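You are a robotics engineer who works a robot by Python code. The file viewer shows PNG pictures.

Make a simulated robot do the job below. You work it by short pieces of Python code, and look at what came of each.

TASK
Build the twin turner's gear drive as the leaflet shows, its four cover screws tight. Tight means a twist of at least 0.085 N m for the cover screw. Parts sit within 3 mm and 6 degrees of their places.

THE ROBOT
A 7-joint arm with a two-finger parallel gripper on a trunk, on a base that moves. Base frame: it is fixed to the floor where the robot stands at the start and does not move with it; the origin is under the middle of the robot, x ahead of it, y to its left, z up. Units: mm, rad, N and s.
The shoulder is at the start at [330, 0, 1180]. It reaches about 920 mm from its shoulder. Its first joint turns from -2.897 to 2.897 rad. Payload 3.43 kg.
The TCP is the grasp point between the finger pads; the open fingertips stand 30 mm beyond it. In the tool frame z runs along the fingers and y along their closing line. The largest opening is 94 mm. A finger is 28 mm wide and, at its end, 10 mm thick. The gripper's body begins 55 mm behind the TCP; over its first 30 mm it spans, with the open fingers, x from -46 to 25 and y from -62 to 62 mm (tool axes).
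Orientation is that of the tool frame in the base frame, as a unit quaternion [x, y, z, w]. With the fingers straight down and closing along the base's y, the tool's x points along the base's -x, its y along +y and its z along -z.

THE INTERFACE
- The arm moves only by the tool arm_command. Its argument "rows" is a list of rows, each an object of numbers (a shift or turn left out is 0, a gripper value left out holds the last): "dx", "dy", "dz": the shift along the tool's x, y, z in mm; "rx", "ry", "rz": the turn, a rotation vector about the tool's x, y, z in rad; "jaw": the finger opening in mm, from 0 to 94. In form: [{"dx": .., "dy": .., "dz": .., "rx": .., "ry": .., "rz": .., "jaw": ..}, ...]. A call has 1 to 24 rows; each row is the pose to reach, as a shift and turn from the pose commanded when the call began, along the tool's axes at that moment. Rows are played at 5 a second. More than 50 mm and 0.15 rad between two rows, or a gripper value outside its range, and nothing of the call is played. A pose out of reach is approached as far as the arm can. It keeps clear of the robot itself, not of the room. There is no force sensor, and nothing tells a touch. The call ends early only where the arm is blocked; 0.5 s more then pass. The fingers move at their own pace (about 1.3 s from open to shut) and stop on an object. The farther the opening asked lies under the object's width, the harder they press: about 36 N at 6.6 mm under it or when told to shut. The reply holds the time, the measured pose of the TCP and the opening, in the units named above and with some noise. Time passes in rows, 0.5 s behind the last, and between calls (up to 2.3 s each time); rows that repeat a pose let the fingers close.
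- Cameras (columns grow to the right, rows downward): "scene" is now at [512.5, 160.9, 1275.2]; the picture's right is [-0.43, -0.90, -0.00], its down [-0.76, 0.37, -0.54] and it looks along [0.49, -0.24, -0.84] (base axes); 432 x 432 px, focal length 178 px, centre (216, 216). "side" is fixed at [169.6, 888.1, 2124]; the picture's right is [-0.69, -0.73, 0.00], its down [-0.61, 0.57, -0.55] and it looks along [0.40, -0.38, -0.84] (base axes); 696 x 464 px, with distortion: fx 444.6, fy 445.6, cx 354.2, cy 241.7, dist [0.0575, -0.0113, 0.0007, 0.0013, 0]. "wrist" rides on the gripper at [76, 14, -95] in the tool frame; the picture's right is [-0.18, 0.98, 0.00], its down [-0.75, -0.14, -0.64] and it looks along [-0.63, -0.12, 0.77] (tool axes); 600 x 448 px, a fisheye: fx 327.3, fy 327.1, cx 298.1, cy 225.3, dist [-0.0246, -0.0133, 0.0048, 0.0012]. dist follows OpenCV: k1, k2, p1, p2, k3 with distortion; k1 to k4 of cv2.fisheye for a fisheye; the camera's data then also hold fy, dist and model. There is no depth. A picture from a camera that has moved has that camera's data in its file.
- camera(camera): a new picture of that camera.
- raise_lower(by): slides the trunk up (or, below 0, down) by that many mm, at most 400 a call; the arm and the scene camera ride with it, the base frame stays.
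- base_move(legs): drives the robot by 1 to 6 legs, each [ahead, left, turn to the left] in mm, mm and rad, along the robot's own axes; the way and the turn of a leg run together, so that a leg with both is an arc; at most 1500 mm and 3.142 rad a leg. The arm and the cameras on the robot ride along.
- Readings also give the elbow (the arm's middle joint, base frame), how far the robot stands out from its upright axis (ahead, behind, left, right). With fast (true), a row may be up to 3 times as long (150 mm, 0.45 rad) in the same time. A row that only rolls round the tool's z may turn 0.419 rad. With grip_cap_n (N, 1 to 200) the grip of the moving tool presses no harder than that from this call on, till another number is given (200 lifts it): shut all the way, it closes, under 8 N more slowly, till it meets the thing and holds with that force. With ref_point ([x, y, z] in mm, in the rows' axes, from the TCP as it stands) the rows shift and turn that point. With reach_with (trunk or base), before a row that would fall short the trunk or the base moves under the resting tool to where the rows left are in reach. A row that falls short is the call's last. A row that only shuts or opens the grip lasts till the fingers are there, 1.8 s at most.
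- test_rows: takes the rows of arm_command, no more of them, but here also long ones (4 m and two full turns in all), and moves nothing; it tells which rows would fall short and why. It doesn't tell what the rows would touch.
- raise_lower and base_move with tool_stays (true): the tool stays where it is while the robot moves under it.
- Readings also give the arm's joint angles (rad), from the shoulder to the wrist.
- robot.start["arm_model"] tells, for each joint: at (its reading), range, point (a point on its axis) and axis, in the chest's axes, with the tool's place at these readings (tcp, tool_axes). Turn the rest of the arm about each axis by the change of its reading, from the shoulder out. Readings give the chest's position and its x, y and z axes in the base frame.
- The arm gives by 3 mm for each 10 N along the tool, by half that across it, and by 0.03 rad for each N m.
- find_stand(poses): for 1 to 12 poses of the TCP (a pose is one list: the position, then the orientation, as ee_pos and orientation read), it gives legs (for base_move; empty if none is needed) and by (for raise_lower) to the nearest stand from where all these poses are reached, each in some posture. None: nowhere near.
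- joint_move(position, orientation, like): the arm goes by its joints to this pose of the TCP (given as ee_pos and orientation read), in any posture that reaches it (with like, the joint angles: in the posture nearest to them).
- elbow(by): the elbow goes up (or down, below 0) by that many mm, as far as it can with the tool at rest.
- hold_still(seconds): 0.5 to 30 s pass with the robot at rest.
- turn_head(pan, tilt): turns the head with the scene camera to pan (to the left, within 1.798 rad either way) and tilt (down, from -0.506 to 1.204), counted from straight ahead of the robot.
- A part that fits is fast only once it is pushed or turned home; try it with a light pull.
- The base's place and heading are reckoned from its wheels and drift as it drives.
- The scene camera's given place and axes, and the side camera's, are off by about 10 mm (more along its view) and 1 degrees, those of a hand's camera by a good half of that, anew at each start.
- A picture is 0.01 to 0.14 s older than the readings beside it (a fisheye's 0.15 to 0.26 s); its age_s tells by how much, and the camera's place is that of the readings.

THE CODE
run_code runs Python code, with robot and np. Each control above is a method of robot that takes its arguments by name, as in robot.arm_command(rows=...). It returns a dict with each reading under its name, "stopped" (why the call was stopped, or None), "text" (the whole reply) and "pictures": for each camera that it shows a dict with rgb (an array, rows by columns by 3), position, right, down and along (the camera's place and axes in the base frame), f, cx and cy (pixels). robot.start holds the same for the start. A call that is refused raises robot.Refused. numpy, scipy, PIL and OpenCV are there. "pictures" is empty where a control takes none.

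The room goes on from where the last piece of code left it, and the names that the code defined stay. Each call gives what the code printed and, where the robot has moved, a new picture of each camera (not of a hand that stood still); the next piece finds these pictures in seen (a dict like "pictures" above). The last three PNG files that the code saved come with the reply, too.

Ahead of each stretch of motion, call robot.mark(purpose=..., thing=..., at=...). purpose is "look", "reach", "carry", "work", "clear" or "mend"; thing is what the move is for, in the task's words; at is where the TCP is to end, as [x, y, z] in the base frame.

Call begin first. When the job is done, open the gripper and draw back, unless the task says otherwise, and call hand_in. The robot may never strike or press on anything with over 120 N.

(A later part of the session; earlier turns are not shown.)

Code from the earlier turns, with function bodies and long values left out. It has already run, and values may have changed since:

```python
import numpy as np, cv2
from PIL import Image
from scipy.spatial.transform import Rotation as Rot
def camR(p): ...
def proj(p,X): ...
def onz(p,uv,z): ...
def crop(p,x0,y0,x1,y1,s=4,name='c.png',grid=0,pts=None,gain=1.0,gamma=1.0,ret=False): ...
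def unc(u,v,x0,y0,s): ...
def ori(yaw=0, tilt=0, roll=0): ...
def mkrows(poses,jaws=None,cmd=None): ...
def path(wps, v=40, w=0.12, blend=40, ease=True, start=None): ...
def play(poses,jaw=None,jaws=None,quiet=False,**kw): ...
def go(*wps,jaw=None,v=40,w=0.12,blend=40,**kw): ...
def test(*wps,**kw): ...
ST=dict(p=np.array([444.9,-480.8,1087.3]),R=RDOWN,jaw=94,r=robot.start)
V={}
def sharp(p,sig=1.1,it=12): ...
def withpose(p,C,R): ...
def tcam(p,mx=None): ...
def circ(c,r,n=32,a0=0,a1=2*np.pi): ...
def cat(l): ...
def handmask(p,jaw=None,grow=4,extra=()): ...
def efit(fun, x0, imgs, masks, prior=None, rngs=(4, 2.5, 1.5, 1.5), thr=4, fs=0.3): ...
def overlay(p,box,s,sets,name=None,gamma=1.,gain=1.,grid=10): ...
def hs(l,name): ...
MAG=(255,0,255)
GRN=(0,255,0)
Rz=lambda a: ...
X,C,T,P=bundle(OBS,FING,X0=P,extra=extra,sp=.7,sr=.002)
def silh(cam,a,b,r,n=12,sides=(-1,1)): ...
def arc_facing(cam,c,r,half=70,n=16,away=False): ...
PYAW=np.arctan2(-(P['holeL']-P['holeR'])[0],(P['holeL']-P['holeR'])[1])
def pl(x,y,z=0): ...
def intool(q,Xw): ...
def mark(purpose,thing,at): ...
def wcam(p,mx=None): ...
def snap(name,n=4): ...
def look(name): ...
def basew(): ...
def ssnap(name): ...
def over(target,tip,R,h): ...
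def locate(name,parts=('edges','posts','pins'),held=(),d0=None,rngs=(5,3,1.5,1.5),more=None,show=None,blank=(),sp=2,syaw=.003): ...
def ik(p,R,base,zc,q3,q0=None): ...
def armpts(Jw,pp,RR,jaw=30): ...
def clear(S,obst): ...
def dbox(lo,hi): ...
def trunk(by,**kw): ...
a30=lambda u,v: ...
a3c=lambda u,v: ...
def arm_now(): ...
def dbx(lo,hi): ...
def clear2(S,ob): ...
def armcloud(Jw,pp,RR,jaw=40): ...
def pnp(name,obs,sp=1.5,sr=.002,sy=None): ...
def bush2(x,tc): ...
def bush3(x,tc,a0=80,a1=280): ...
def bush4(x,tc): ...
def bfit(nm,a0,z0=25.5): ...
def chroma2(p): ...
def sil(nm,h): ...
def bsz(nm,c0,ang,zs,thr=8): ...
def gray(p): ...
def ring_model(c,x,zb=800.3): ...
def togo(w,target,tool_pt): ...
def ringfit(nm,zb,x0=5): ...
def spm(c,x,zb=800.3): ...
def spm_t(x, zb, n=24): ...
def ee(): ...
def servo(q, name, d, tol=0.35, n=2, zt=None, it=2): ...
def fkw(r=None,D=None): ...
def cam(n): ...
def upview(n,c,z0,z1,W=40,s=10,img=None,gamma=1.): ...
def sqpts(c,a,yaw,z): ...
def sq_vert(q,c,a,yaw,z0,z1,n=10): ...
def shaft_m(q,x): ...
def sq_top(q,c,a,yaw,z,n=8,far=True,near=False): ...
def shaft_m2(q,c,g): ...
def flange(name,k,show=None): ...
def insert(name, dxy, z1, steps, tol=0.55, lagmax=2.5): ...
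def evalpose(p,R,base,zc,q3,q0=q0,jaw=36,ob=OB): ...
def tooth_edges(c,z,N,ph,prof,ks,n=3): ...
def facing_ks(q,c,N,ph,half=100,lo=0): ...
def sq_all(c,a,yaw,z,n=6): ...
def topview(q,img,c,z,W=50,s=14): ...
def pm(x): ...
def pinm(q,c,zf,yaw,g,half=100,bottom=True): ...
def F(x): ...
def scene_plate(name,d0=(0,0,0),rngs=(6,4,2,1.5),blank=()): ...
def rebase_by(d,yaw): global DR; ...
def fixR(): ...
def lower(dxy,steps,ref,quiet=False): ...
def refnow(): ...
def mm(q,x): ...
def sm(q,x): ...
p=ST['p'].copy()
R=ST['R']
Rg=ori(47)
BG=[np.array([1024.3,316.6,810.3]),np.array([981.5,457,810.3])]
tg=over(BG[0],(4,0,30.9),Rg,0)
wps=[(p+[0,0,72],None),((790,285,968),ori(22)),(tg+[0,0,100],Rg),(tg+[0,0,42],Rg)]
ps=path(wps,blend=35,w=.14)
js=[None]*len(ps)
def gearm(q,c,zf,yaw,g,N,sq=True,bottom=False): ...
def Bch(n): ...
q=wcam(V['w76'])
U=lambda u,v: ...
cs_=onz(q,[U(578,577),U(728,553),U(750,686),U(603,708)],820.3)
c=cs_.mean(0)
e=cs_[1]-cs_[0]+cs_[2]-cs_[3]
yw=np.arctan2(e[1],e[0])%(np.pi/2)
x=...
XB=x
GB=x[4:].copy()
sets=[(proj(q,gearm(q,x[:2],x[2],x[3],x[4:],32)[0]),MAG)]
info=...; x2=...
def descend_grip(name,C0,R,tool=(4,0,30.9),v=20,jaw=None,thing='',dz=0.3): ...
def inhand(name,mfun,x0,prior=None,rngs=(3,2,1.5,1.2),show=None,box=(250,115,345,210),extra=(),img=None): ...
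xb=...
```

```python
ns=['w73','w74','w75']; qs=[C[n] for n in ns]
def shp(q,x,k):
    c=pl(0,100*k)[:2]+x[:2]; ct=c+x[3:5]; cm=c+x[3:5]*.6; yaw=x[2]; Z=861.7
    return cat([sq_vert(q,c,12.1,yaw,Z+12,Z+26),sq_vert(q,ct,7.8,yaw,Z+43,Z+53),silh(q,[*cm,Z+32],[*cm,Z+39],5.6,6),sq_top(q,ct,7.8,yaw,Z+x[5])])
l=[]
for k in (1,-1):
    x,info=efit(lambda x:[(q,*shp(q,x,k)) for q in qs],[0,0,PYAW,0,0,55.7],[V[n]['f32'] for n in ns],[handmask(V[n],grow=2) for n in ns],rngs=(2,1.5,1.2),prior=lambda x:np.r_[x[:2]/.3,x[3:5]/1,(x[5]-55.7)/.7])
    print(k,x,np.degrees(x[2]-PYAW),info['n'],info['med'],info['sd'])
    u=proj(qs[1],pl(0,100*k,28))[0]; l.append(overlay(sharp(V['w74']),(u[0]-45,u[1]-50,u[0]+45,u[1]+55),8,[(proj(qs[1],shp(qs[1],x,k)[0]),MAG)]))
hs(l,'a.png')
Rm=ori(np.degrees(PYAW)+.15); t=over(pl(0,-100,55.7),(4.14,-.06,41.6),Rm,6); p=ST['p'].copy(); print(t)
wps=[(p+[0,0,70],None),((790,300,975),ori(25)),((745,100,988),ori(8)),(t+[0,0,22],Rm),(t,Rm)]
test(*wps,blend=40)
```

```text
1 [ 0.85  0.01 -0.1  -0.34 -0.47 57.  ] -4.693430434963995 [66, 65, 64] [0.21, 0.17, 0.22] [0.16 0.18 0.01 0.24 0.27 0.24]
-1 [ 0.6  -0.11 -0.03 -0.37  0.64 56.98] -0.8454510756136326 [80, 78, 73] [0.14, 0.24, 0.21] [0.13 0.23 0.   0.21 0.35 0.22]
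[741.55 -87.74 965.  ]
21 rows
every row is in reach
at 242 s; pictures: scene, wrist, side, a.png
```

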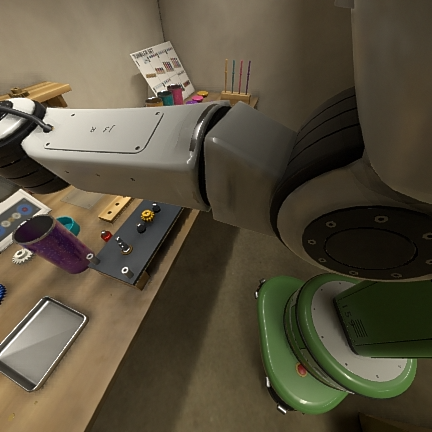

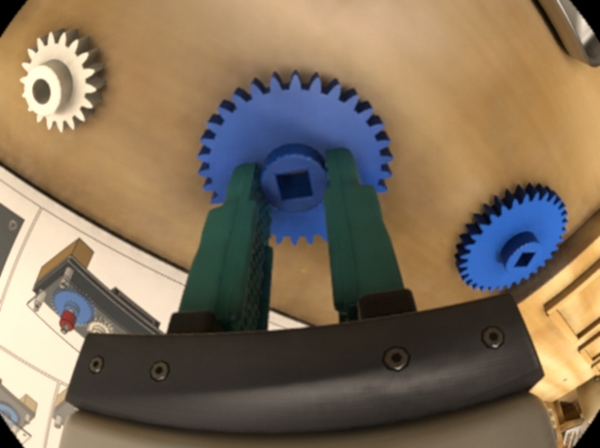

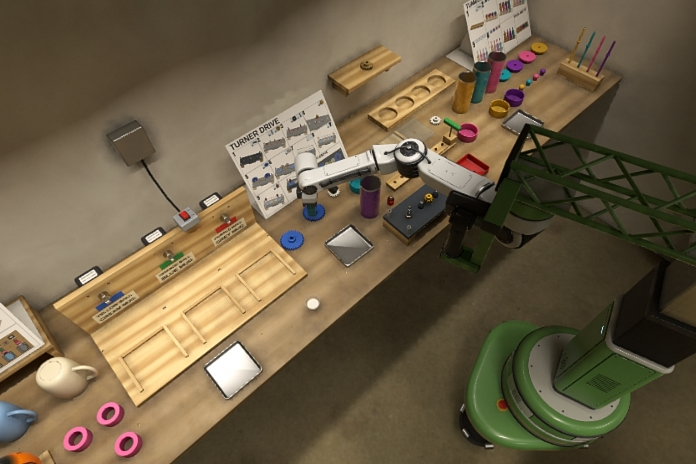

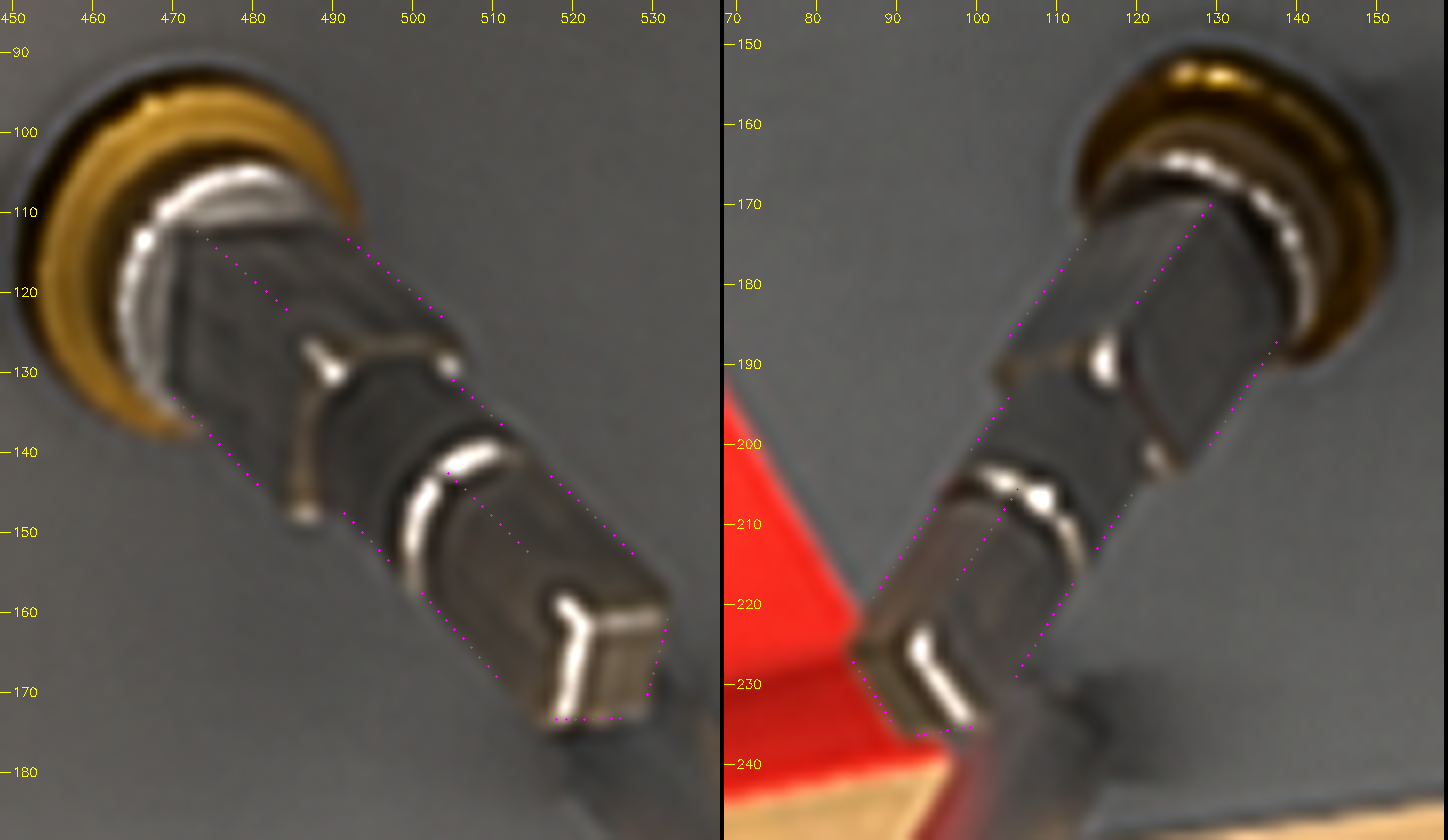

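```python
def gridlines(im,s,W,yaw,offs):
    im=im.copy(); n=im.shape[0]
    for o in offs:
        for a,b in (((o,-W),(o,W)),((-W,o),(W,o))):
            A=Rz(yaw)@[*a,0]; B=Rz(yaw)@[*b,0]; f=lambda P:(int(n/2-P[1]*s),int(n/2-P[0]*s)); cv2.line(im,f(A),f(B),GRN,1)
    return im
rows=[]
for k in (1,-1):
    rows.append(np.hstack([gridlines(topview(C[n],sharp(V[n]),pl(.3,100*k),861.7+z,24,16),16,24,PYAW,o) for n in ('w74','w75') for z,o in ((10.2,(-6,6)),(56.5,(-3.9,3.9)))]))
Image.fromarray(np.vstack(rows)).save('a.png')
```

```text
at 242 s; pictures: a.png
```

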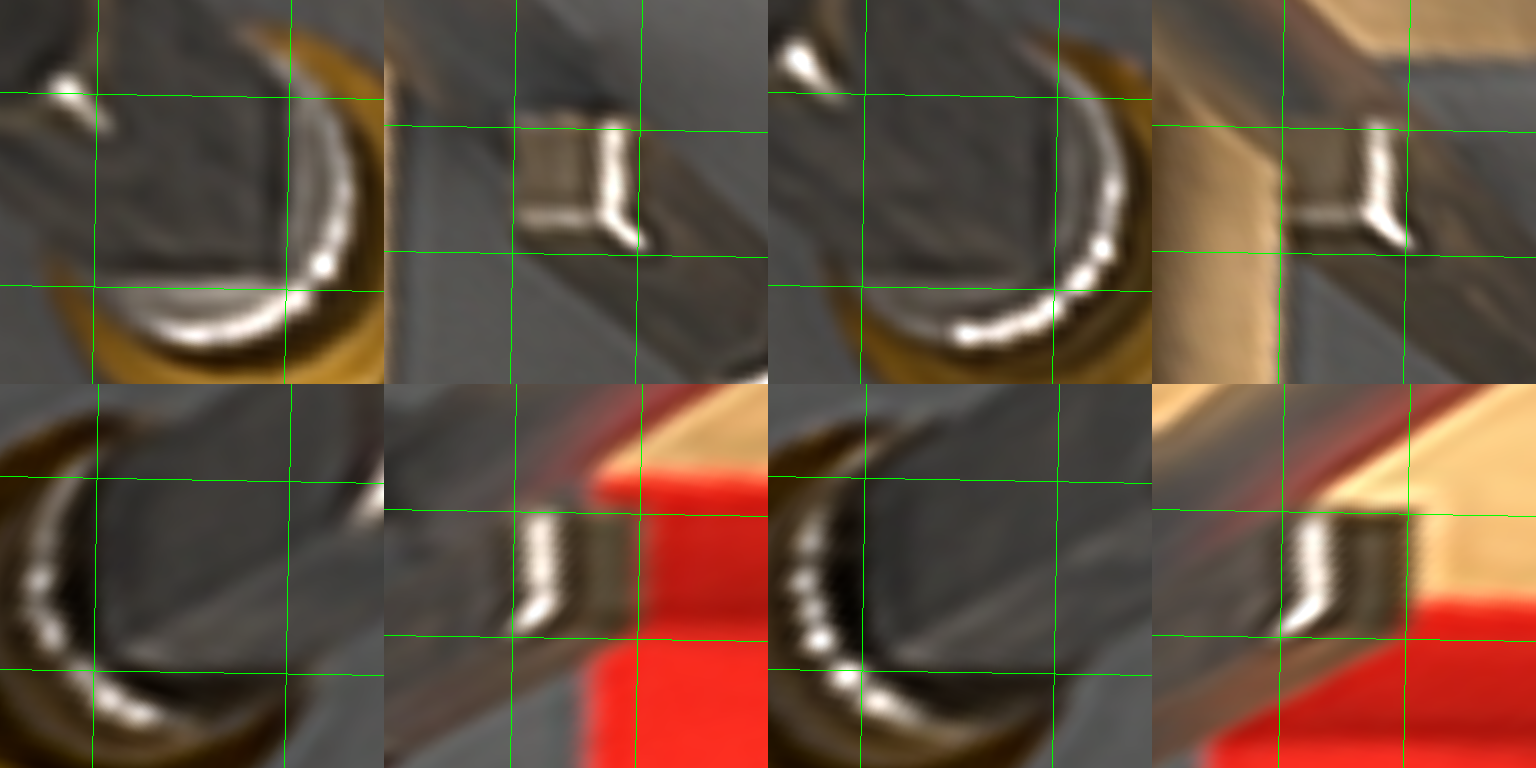

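```python
mark('carry','blue gear',over(pl(0,-100,10),(4.14,-.06,41.6),Rm,0))
r=go(*wps,blend=40,w=.14)
look('w78'); HB=[((-40,48),(-44,44),(30,43))]
q=locate('w78',('edges','posts','pins'),held=HB,sp=4,show='a.png')
print('shaft top in tool',intool(q,pl(0.3,-100,57)),np.degrees(Rot.from_matrix(q['tR']@Rm.as_matrix().T).as_rotvec()),fkw()-q['tp'])
xb=inhand('w78',lambda tu,x:gearm(tu,x[:2],x[2],x[3],GB,32),xb,show='b.png',box=(185,65,405,260),img=Bch('w78')-V['w78']['f32'][...,0:1])
```

```text
t 246.1 ee [739.36 -88.7  966.  ] ee-cmd [-2.19 -0.97  1.  ] rot [0.004, -0.004, 0.007] jaw 26.7 q [1.84, 1.85, -1.7, 2.37, 1.68, -1.28, 0.82] 
 t 246.6 ee [739.16 -88.59 966.2 ] ee-cmd [-2.39 -0.86  1.2 ] rot [0.004, -0.004, 0.007] jaw 26.7 q [1.84, 1.85, -1.7, 2.37, 1.68, -1.28, 0.82] 
w78 located: shift [1.2  1.45 1.6 ] [-0.0043, 0.0029, -0.006] n [136] med [0.26] sd [0.24 0.24 0.14] tool-cmd [-1.24 -0.27  2.74]
shaft top in tool [ 2.6   0.36 49.04] [-0.14  0.01  0.11] [-1.11 -1.13 -1.46]
w78 in hand: tool xyz [ 4.02 -0.1  31.99] yaw -0.16 [] [190] [0.24] sd [0.06 0.03 0.11 0.  ]
at 247 s; pictures: scene, wrist, side, a.png, b.png
```

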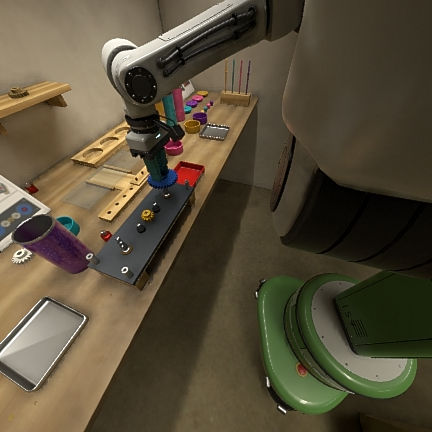

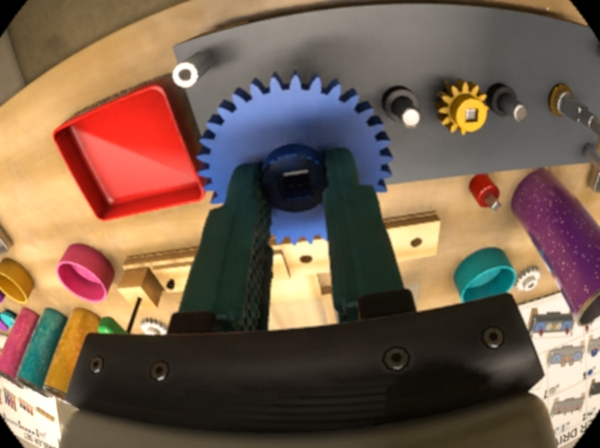

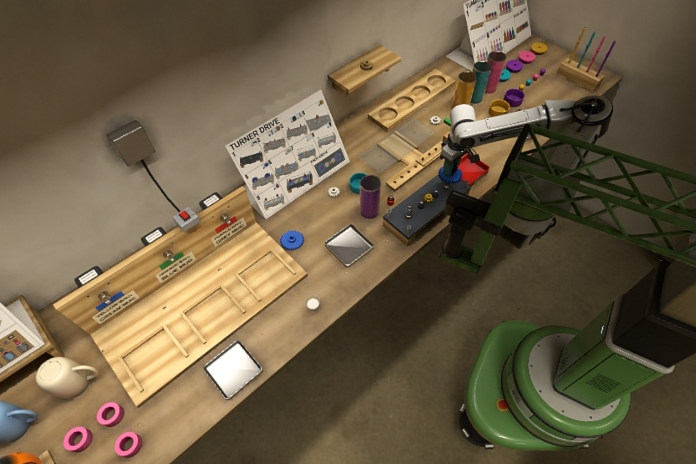

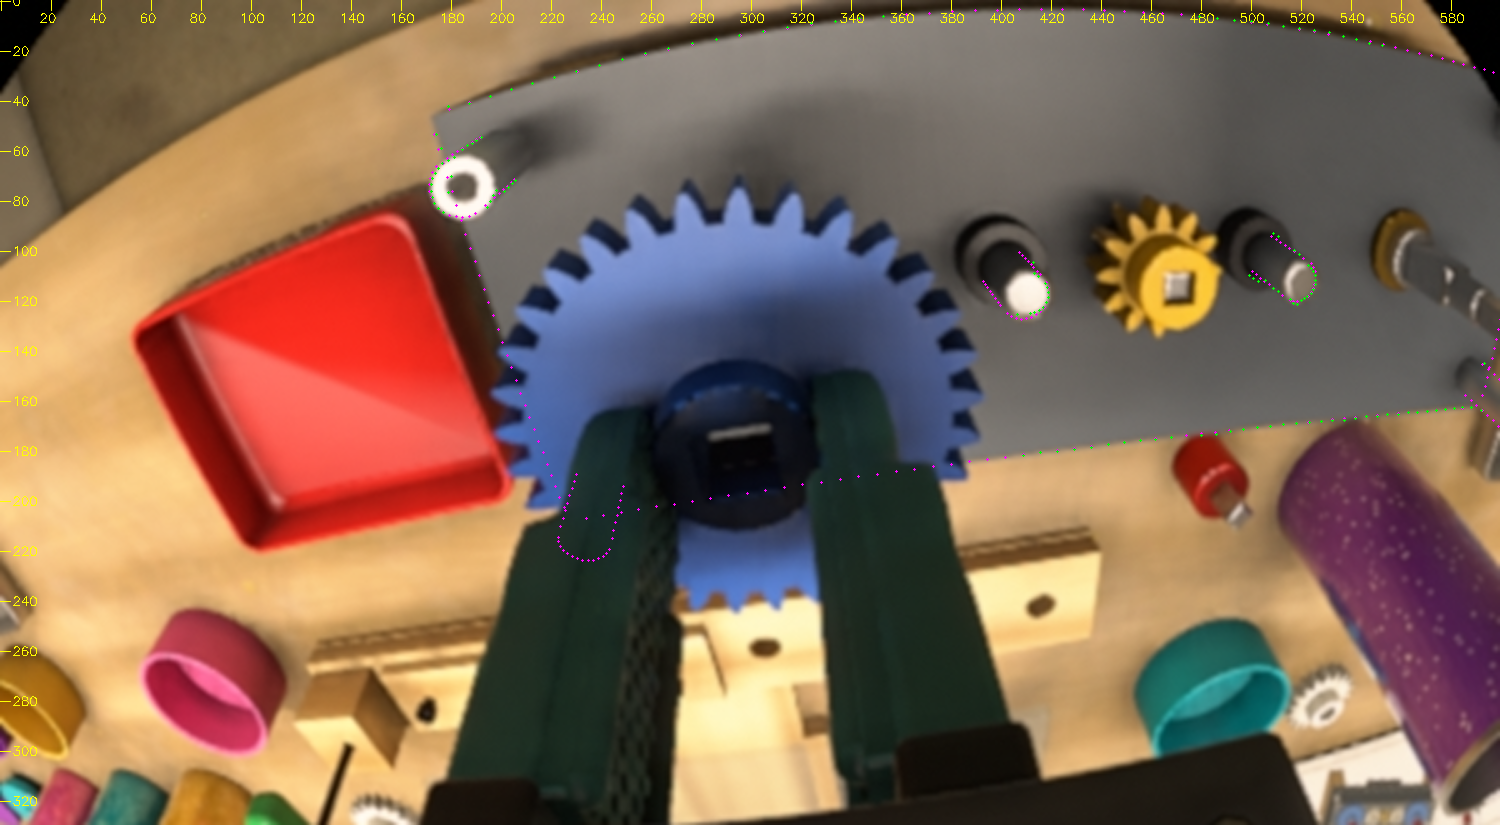

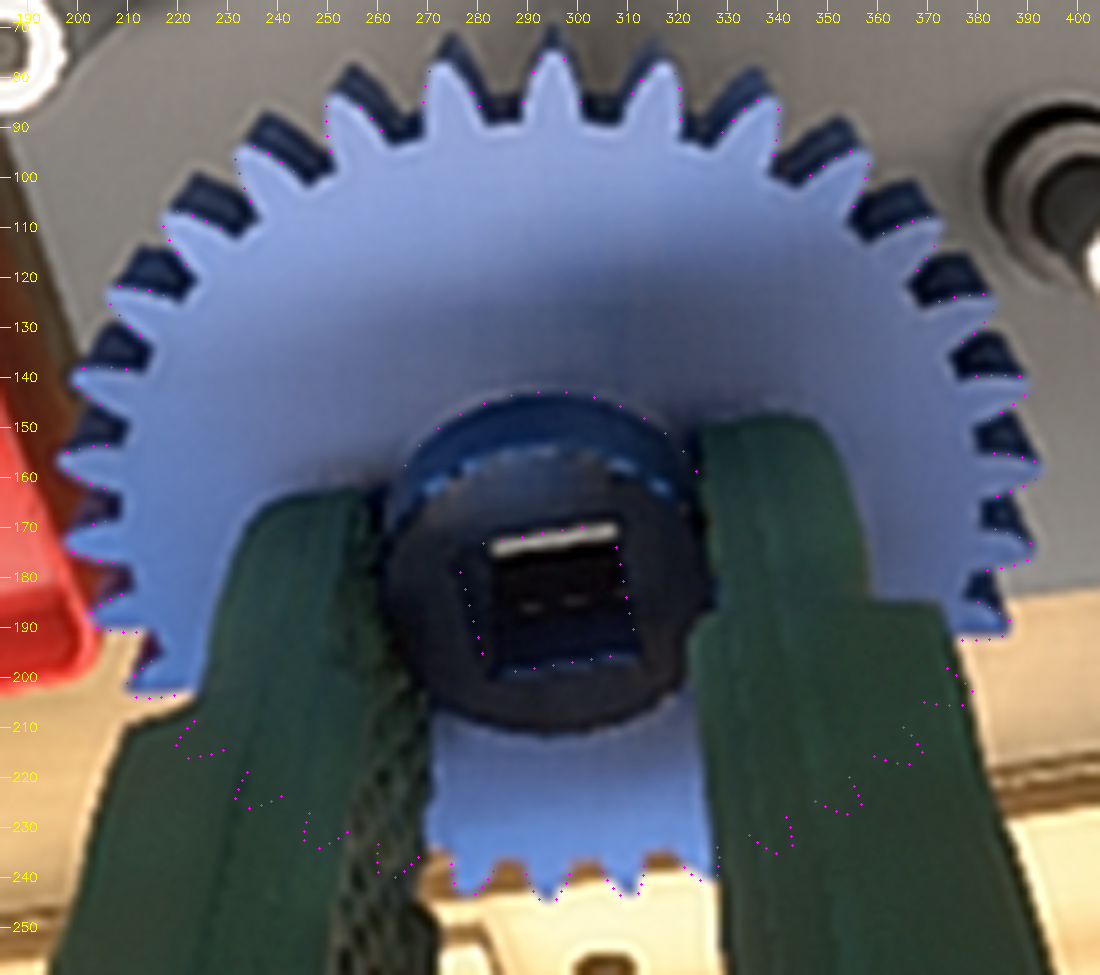

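```python
def thread(name,dxy,stages,lagmax=1.8):
    # stages: list of lists of depths (mm below the pose in picture `name`); the joints' reading trims the side error between stages
    f0=fkw(V[name]['r']); lag0=f0[2]-V[name]['cp'][2]; p0=V[name]['cp'].copy(); R=ST['R']; c=np.array(dxy,float)
    for i,st in enumerate(stages):
        play([(p0+np.r_[c,-z],R) for z in st],quiet=True); f=fkw(); e=f0[:2]+dxy-f[:2]; lag=(f-ST['p'])[2]-lag0
        print('stage',i,'down',round(f0[2]-f[2],1),'side err',e,'lag',round(lag,2),'jaw',ST['r']['grip_width'])
        if lag>lagmax or ST['r']['stopped']: return False
        c=c+e*.6
    return True
ok=thread('w78',[1.5,.45],[(3,9,15,19),(21,24,28,32,35,38,41),(46,51,55,58,59.5)])
snap('w79'); q=locate('w79',('edges','posts','pins'),held=HB,sp=4); print('seat in tool',intool(q,pl(0.3,-100,10)))
crop(sharp(V['w79']),180,60,480,270,5,'a.png',gamma=.8)
```

```text
stage 0 down 18.0 side err [ 0.78 -0.31] lag 1.0 jaw 26.7
stage 1 down 40.2 side err [ 0.32 -0.79] lag 0.8 jaw 26.7
stage 2 down 53.0 side err [-0.21 -0.72] lag 6.47 jaw 26.7
w79 located: shift [-0.03  0.48  1.09] [0.0024, -0.0012, 0.0017] n [144] med [0.22] sd [0.13 0.19 0.12] tool-cmd [-1.95 -0.7   7.99]
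seat in tool [ 4.17  0.71 41.78]
at 251 s; pictures: scene, wrist, side, a.png
```

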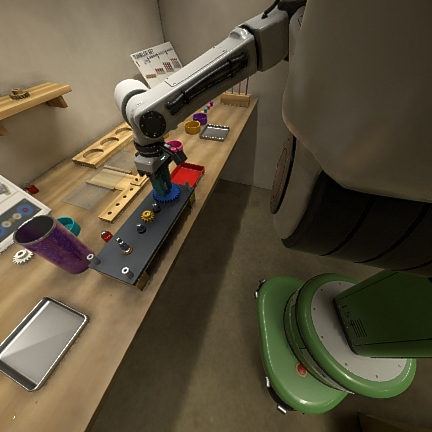

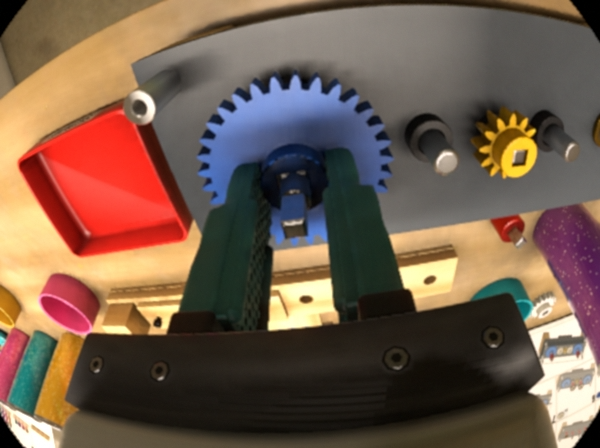

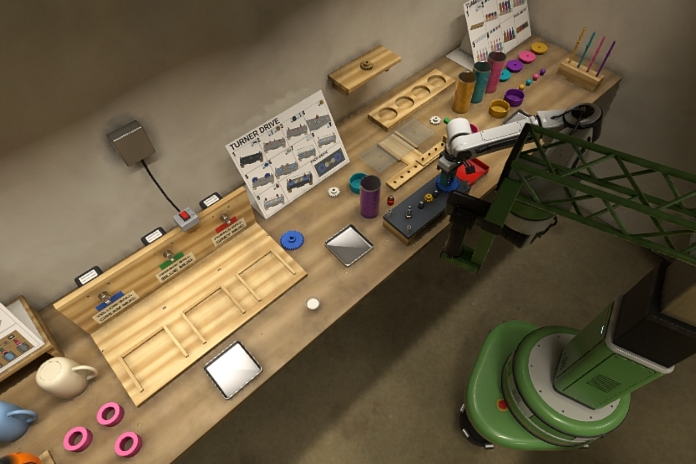

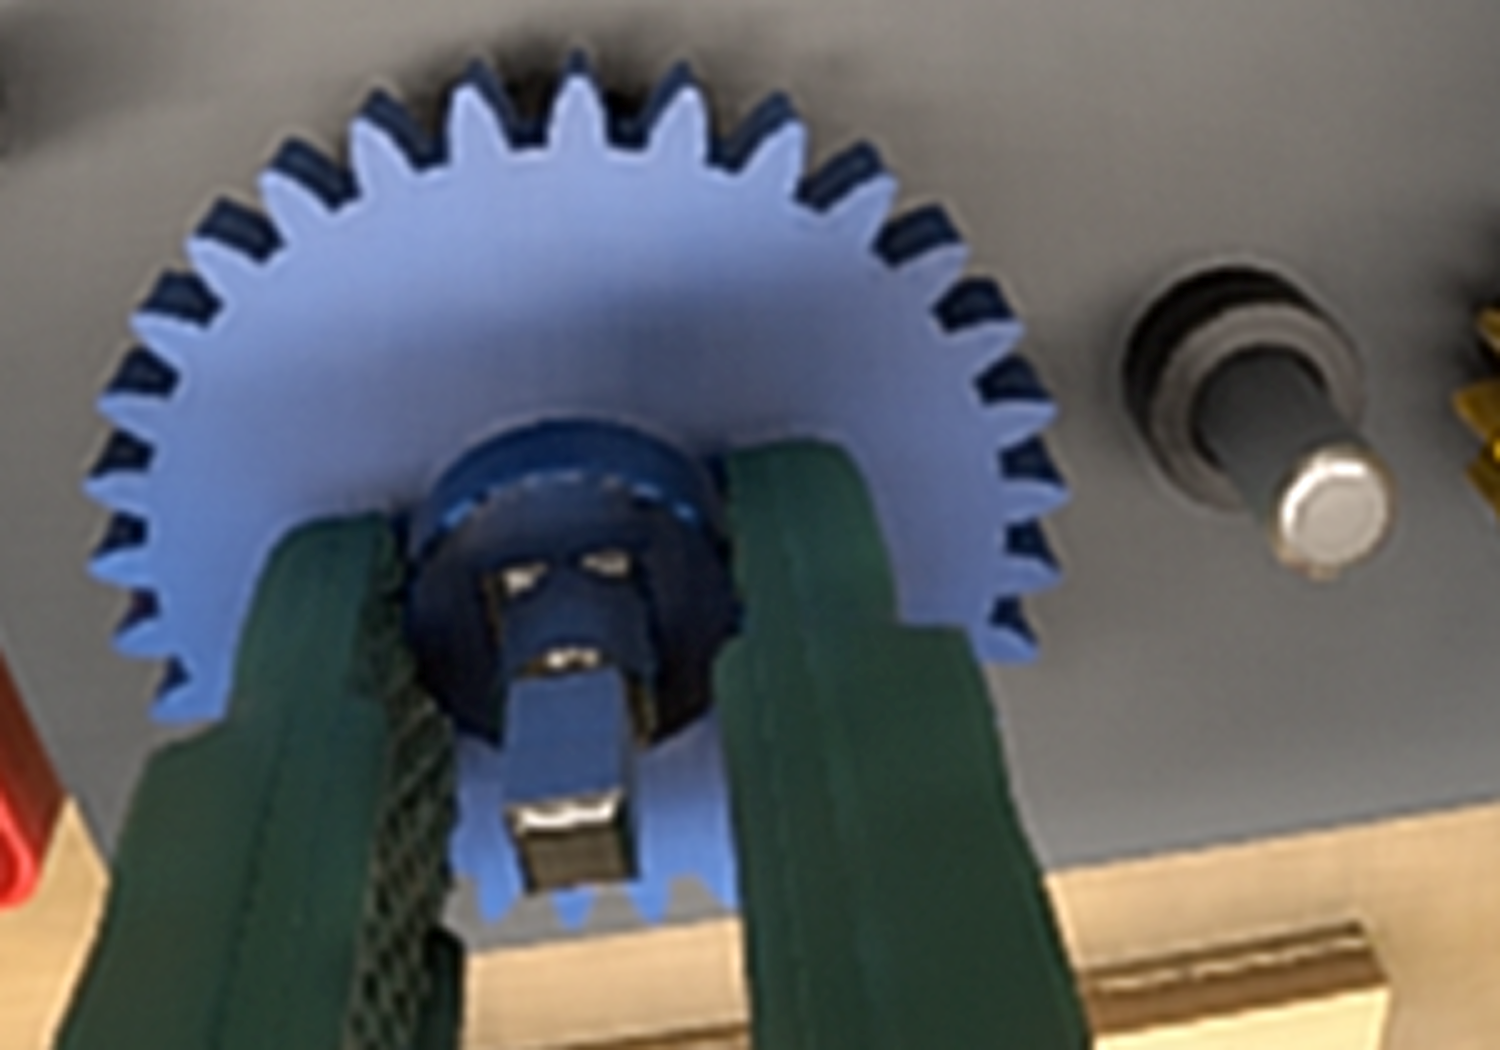

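```python
q=wcam(V['w76']); U=lambda u,v: unc(u,v,215,40,5)
cs_=onz(q,[U(1411,815),U(1474,823),U(1444,891),U(1378,886)],819.3); c=cs_.mean(0); e=cs_[1]-cs_[0]+cs_[2]-cs_[3]; yw=np.arctan2(e[1],e[0])%(np.pi/2); print(c,np.degrees(yw))
x2,info=efit(lambda y:[(q,*gearm(q,y[:2],XB[2],y[2],GB,32))],[c[0],c[1],yw],[Bch('w76')],[handmask(V['w76'],grow=2)],rngs=(2,1.5,1.2)); print(x2,np.degrees(x2[2]),info['med'])
p=ST['p'].copy(); R=ST['R']
mark('clear','blue gear',p+[0,0,70])
play([(p+[0,0,3.5],R),(p+[0,0,6.5],R)],jaw=35,quiet=True); print(ST['r']['grip_width'])
Rg=ori(np.degrees(x2[2])); tg=over(np.r_[x2[:2],809.6],(4,0,30.9),Rg,0); mark('reach','blue gear',tg)
wps=[(p+[0,0,76],None),((765,200,980),ori(12)),((830,370,965),ori(24)),(tg+[0,0,95],Rg),(tg+[0,0,36],Rg)]
ps=path(wps,blend=30,w=.14); js=[None]*len(ps); js[6]=40
txt=robot.test_rows(rows=mkrows(ps[:24]))['text']; print(len(ps),txt)
if 'every row' in txt:
    r=play(ps,jaws=js)
    q=look('w80'); print(fkw(),q['tp'])
    x,info=efit(lambda x:[(q,*gearm(q,x[:2],x[2],x[3],GB,32))],[*x2[:2],809.6,x2[2]],[Bch('w80')],[handmask(V['w80'],grow=2)],rngs=(4,3,2,1.5,1.2)); print(x,np.degrees(x[3]),info['med'],intool(q,x[:3])); XB2=x
    overlay(sharp(V['w80']),(200,35,400,215),6,[(proj(q,gearm(q,x[:2],x[2],x[3],GB,32)[0]),MAG)],'a.png')
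```

```text
[976.12 456.32 819.3 ] 32.62107315893221
[976.28 455.71   0.57] 32.86368099128588 [0.2]
34.5
22 every row is in reach
 t 256.6 ee [976.01 459.16 878.  ] ee-cmd [-3.63  1.29  1.5 ] rot [-0.001, -0.002, 0.001] jaw 39.4 q [0.15, 1.55, -1.8, 1.0, 1.67, -1.36, 0.59] 
 t 257.1 ee [975.92 459.27 877.9 ] ee-cmd [-3.72  1.39  1.4 ] rot [-0.001, -0.002, 0.001] jaw 39.4 q [0.15, 1.55, -1.8, 1.0, 1.67, -1.36, 0.59] 
[975.02 458.56 878.92] [976.16 458.4  878.8 ]
[976.08 457.   809.6    0.57] 32.93762218830243 [0.12] [ 1.18 -1.06 69.2 ]
at 257 s; pictures: scene, wrist, side, a.png
```

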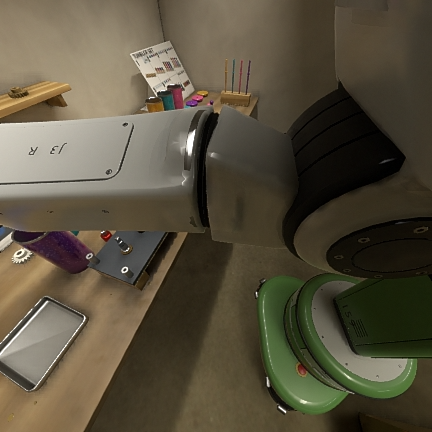

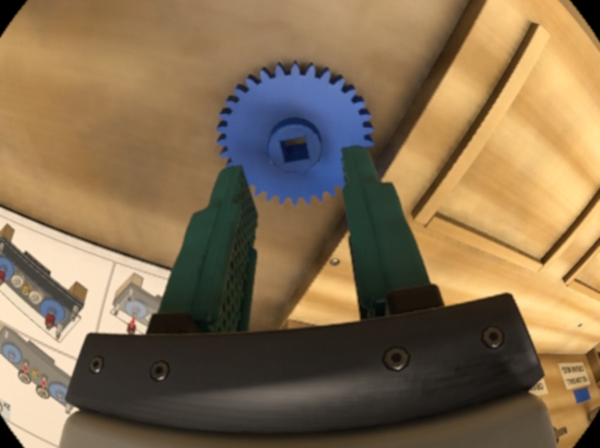

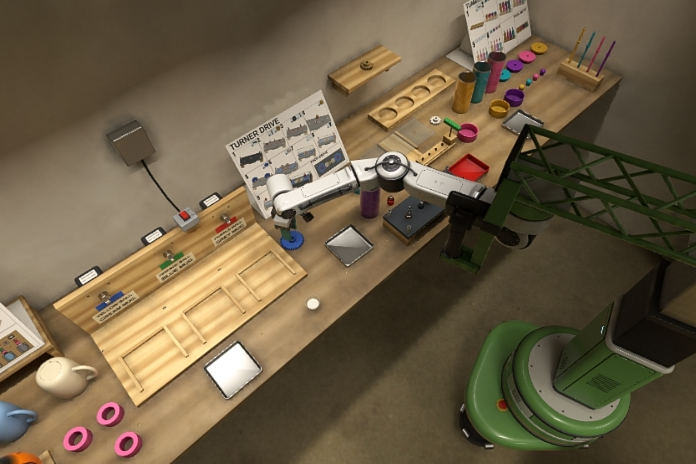

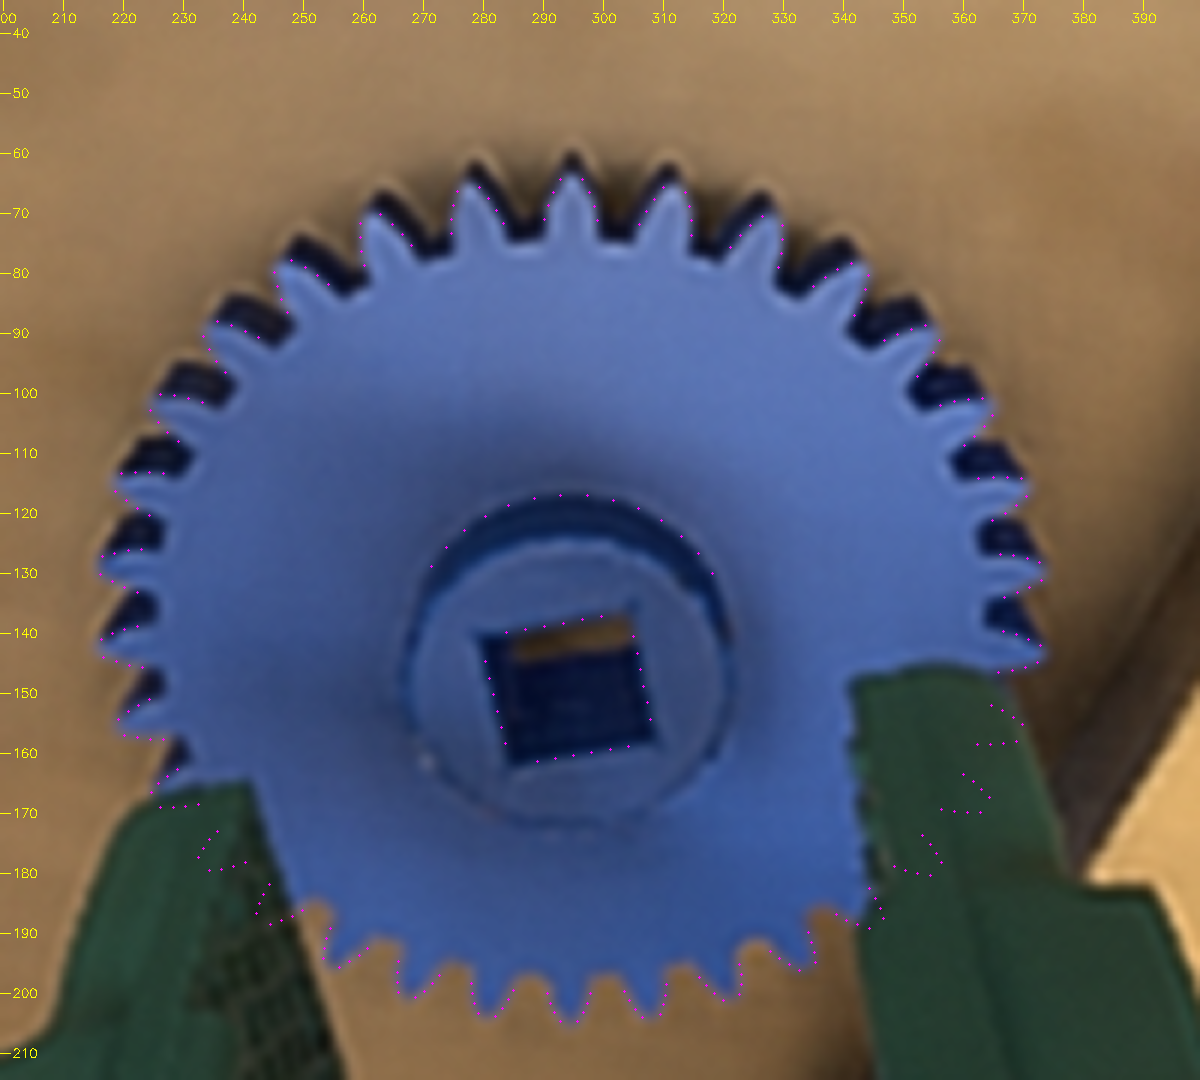

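```python
r=descend_grip('w80',XB2[:3],ori(np.degrees(XB2[3])),thing='blue gear')
snap('w81')
xb=inhand('w81',lambda tu,x:gearm(tu,x[:2],x[2],x[3],GB,32),[-4,0,-31.2,0],img=Bch('w81'),rngs=(4,3,2,1.5,1.2))
if 26<r['grip_width']<27.5 and abs(xb[2]+31.5)<1.5:
    GT=(-xb[0],xb[1],-xb[2]+10); Rm=ori(np.degrees(PYAW-xb[3])-.1); t=over(pl(.3,100,57),GT,Rm,5)+[2,.5,-2]; p=ST['p'].copy()
    mark('carry','blue gear',over(pl(0,100,10),GT,Rm,0))
    r=go((p+[0,0,70],None),((790,330,972),ori(16)),(t+[0,0,24],Rm),(t,Rm),blend=35,w=.14)
    look('w82'); q=locate('w82',('edges','posts','pins'),held=HB,sp=4,show='a.png')
    print('shaft top in tool',intool(q,pl(0.3,100,57)),np.degrees(Rot.from_matrix(q['tR']@Rm.as_matrix().T).as_rotvec()),fkw()-q['tp'])
    xb2=inhand('w82',lambda tu,x:gearm(tu,x[:2],x[2],x[3],GB,32),xb,img=Bch('w82')-V['w82']['f32'][...,0:1])
```

```text
left [ 0.5   0.31 -3.59]
 t 259.2 ee [978.23 459.36 840.4 ] ee-cmd [-5.11  0.46  2.99] rot [-0.001, -0.002, -0.0] jaw 26.5 q [0.12, 1.48, -1.8, 0.92, 1.63, -1.33, 0.55] 
left [-0.19  0.39  0.18]
w81 in hand: tool xyz [ 3.29  0.17 30.91] yaw 0.03 [] [216] [0.13] sd [0.05 0.02 0.09 0.  ]
 t 262.7 ee [741.03 112.23 964.7 ] ee-cmd [-5.01 -0.27  2.09] rot [-0.004, -0.002, 0.002] jaw 26.5 q [1.37, 1.87, -1.7, 2.54, 1.64, -1.25, 1.47] 
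 t 263.2 ee [741.03 112.23 964.7 ] ee-cmd [-5.01 -0.27  2.09] rot [-0.004, -0.002, 0.002] jaw 26.5 q [1.37, 1.87, -1.7, 2.54, 1.64, -1.25, 1.47] 
w82 located: shift [ 1.2   0.18 -0.02] [-0.0038, -0.004, -0.0011] n [219] med [0.22] sd [0.23 0.21 0.18] tool-cmd [-4.01 -0.48  2.07]
shaft top in tool [ 1.56  0.52 45.97] [-0.42 -0.35  0.01] [-2.52 -1.41 -0.7 ]
w82 in hand: tool xyz [ 3.21 -0.08 31.1 ] yaw 0.0 [] [188] [0.24] sd [0.06 0.03 0.11 0.  ]
at 263 s; pictures: scene, wrist, side, a.png
```

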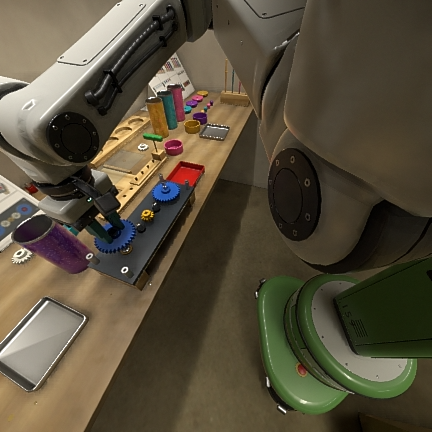

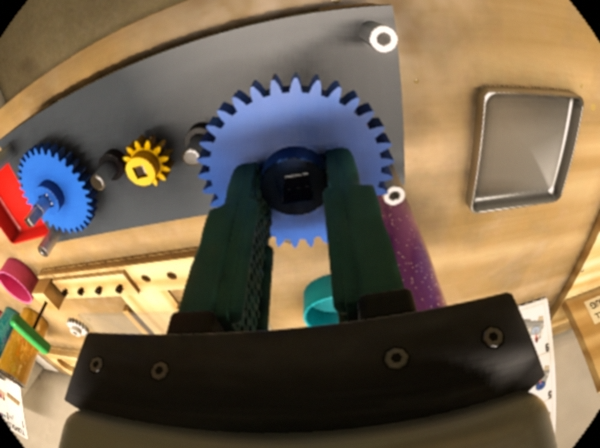

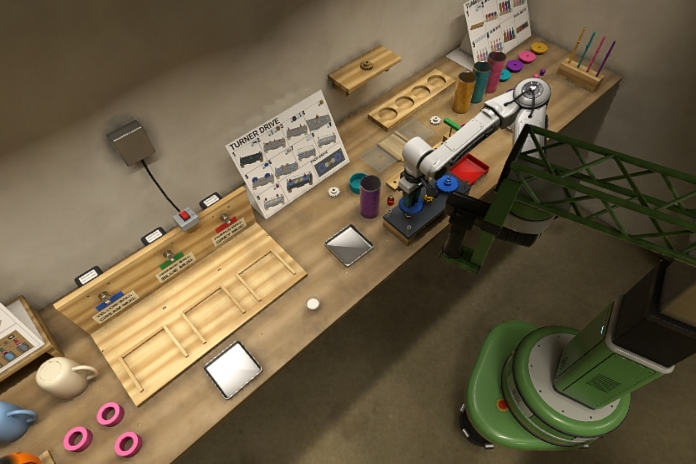

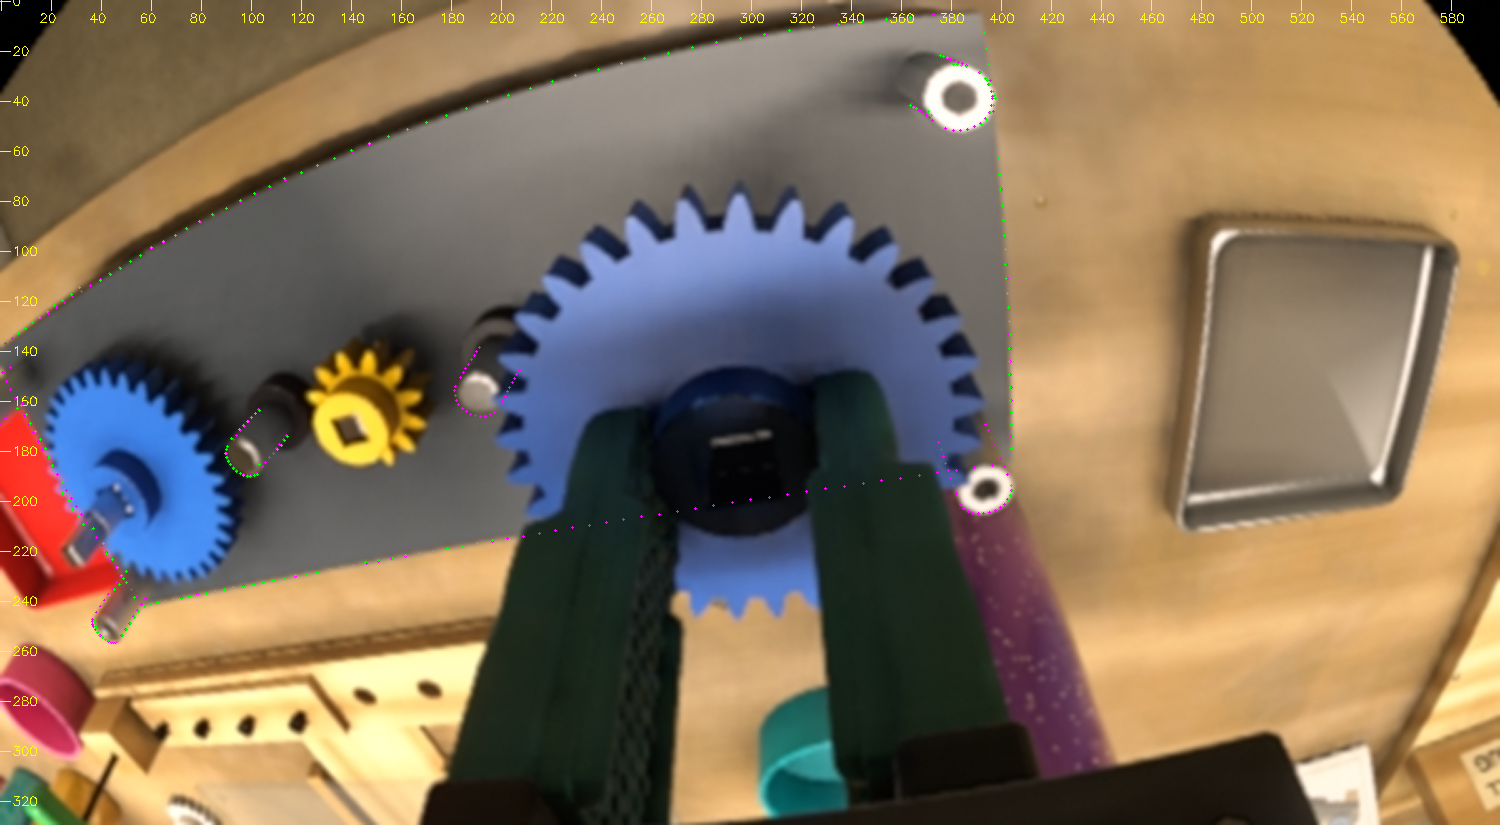

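```python
ok=thread('w82',[1.7,.55],[(2.5,7,13,17),(19,22,26,30,33,36,39),(44,49,53,56,57.5)])
snap('w83'); q=locate('w83',('edges','posts','pins'),held=HB,sp=4,blank=[(0,150,60,250)]); print('seat in tool',intool(q,pl(0.3,100,10)))
crop(sharp(V['w83']),0,60,460,290,3.5,'a.png',gamma=.8)
```

```text
stage 0 down 16.5 side err [-2.05 -1.14] lag 0.47 jaw 26.5
stage 1 down 38.5 side err [-1.5 -1.1] lag 0.46 jaw 26.5
stage 2 down 51.8 side err [-1.31 -1.66] lag 5.69 jaw 26.5
w83 located: shift [-0.28  0.1  -0.3 ] [-0.0008, -0.0031, -0.0026] n [219] med [0.19] sd [0.11 0.08 0.1 ] tool-cmd [-1.41  0.24  7.27]
seat in tool [ 3.73  0.45 40.65]
at 267 s; pictures: scene, wrist, side, a.png
```

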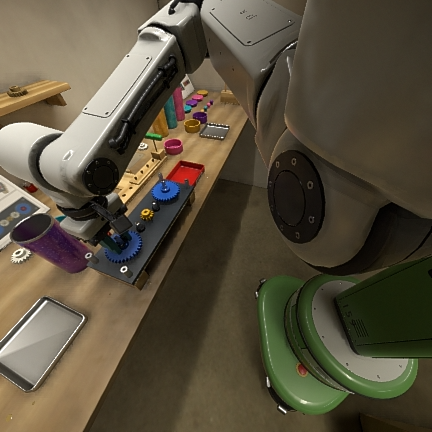

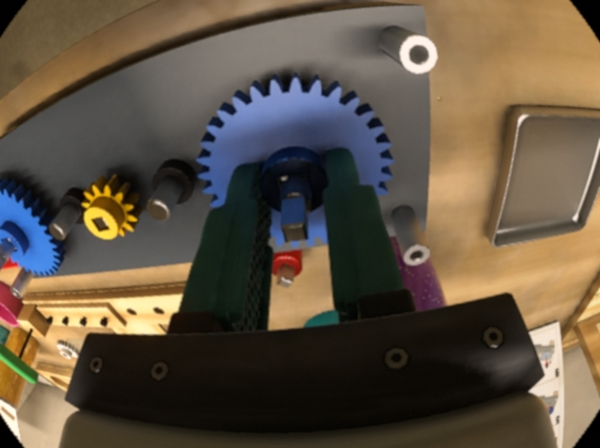

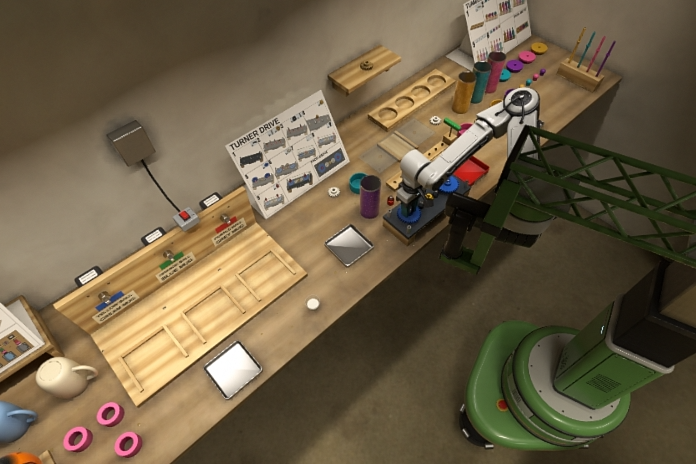

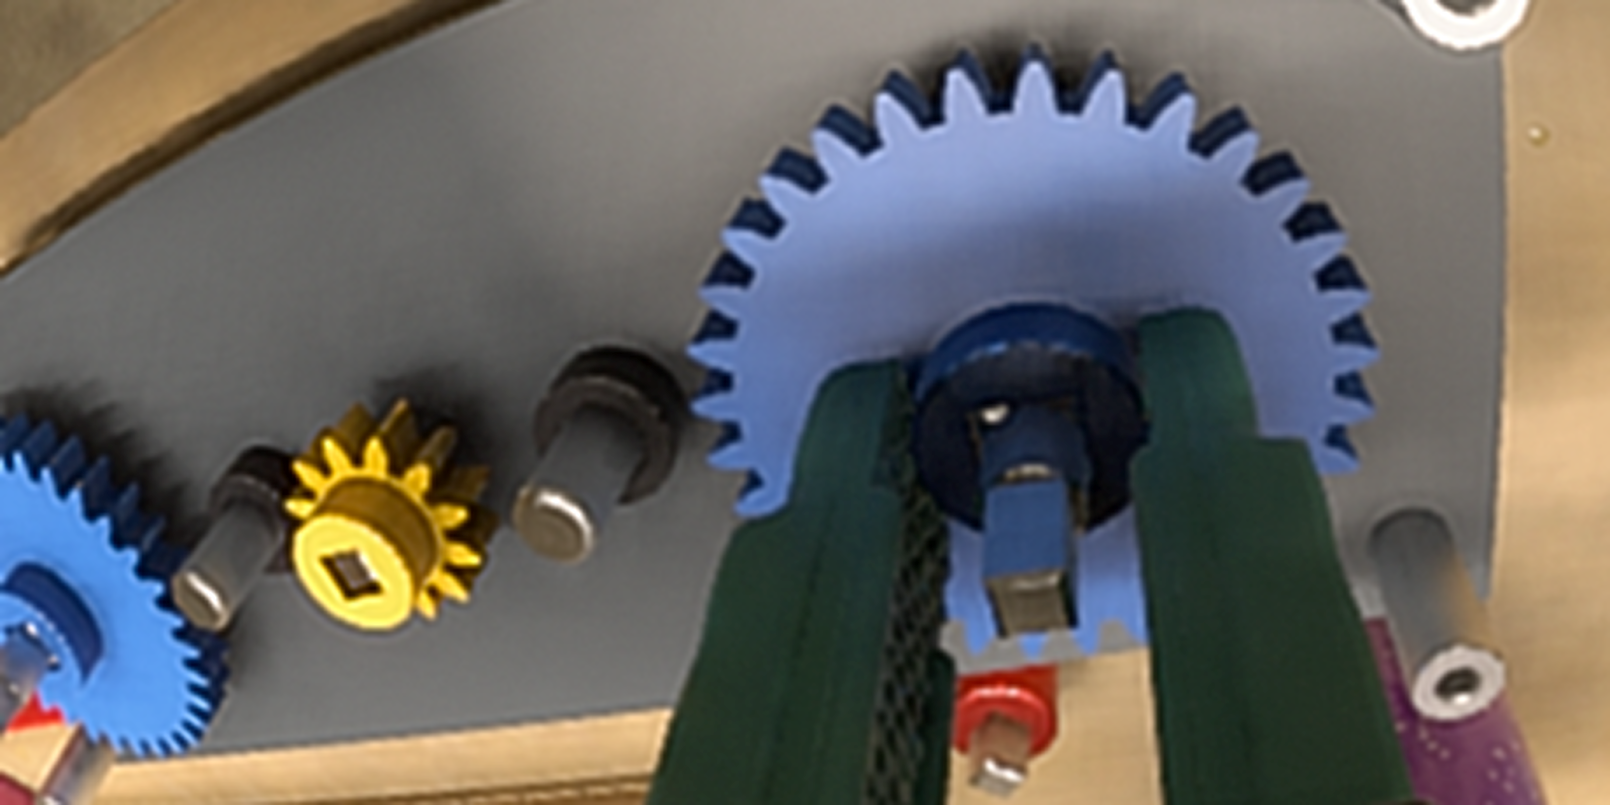

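```python
q=wcam(V['w76'])
def whm(q,c,zf,yaw,g,half=181):
    a,hh,rh,w0,w1,w2=g[:6]; prof=[(20.3,w0),(22.5,w1),(24.6,w2)]
    return cat([circ((*c,zf+hh),a/2,24),arc_facing(q,(*c,zf),rh,55,12),tooth_edges(c,zf,18,yaw,prof,facing_ks(q,c,18,yaw,half),2)])
x,info=efit(lambda x:[(q,*whm(q,x[:2],809.6,x[2],x[3:]))],[1039.5,201.4,np.radians(8),12.2,10,12,2.1,1.7,.7],[Bch('w76')],[handmask(V['w76'],grow=2)],rngs=(2,1.5,1.2),prior=lambda x:[(x[4]-9.8)/.5])
print(x,np.degrees(x[2]),info['med']); XW=x; GW=x[3:].copy()
def dcyl(c,r,top): 
    return lambda P:np.hypot(np.maximum(np.hypot(P[:,0]-c[0],P[:,1]-c[1])-r,0),np.maximum(P[:,2]-top,0))
def dleaf(P):
    a=np.array([1120,800.]); b=np.array([1230,1085.]); u=(b-a)/np.linalg.norm(b-a); w=P[:,[0,2]]-a; s=np.clip(w@u,0,np.linalg.norm(b-a)); d=np.linalg.norm(w-s[:,None]*u,axis=1)
    return np.hypot(d,np.maximum(np.maximum(48-P[:,1],P[:,1]-470),0))
OB2={'tumbler':dcyl((884,162),39,959),'teal':dcyl((1000,110),40,845),'leaflet':dleaf}
b=basew(); zc=ST['r']['chest position'][2]
for yw in (8,-12,-32,-52):
    R=ori(yw); qq,e,c=evalpose(over([1039.5,201.4,809.6],(4,0,30.9),R,0),R,b,zc,-1.8,q0=[.5,1.5,-1.8,1.1,1.6,-1.3,1.],ob=OB2); print(yw,round(e,1),c,qq.round(2))
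```

```text
[1039.84  201.13    0.13   11.72    9.97   11.8     2.21    1.72    0.71] 7.6783498421242 [0.07]
8 0.0 {'tumbler': (24, 'cam'), 'teal': (27, 'finger'), 'leaflet': (57, 'body')} [ 0.62  1.49 -1.8   1.15  1.59 -1.33  0.71]
-12 0.0 {'tumbler': (41, 'cam'), 'teal': (25, 'finger'), 'leaflet': (54, 'body')} [ 0.63  1.49 -1.8   1.15  1.59 -1.33  1.06]
-32 0.0 {'tumbler': (68, 'fore'), 'teal': (26, 'finger'), 'leaflet': (46, 'body')} [ 0.63  1.49 -1.8   1.16  1.59 -1.33  1.41]
-52 0.0 {'tumbler': (67, 'fore'), 'teal': (22, 'finger'), 'leaflet': (45, 'body')} [ 0.64  1.49 -1.8   1.16  1.59 -1.33  1.76]
at 267 s; pictures: none, as the robot has not moved
```

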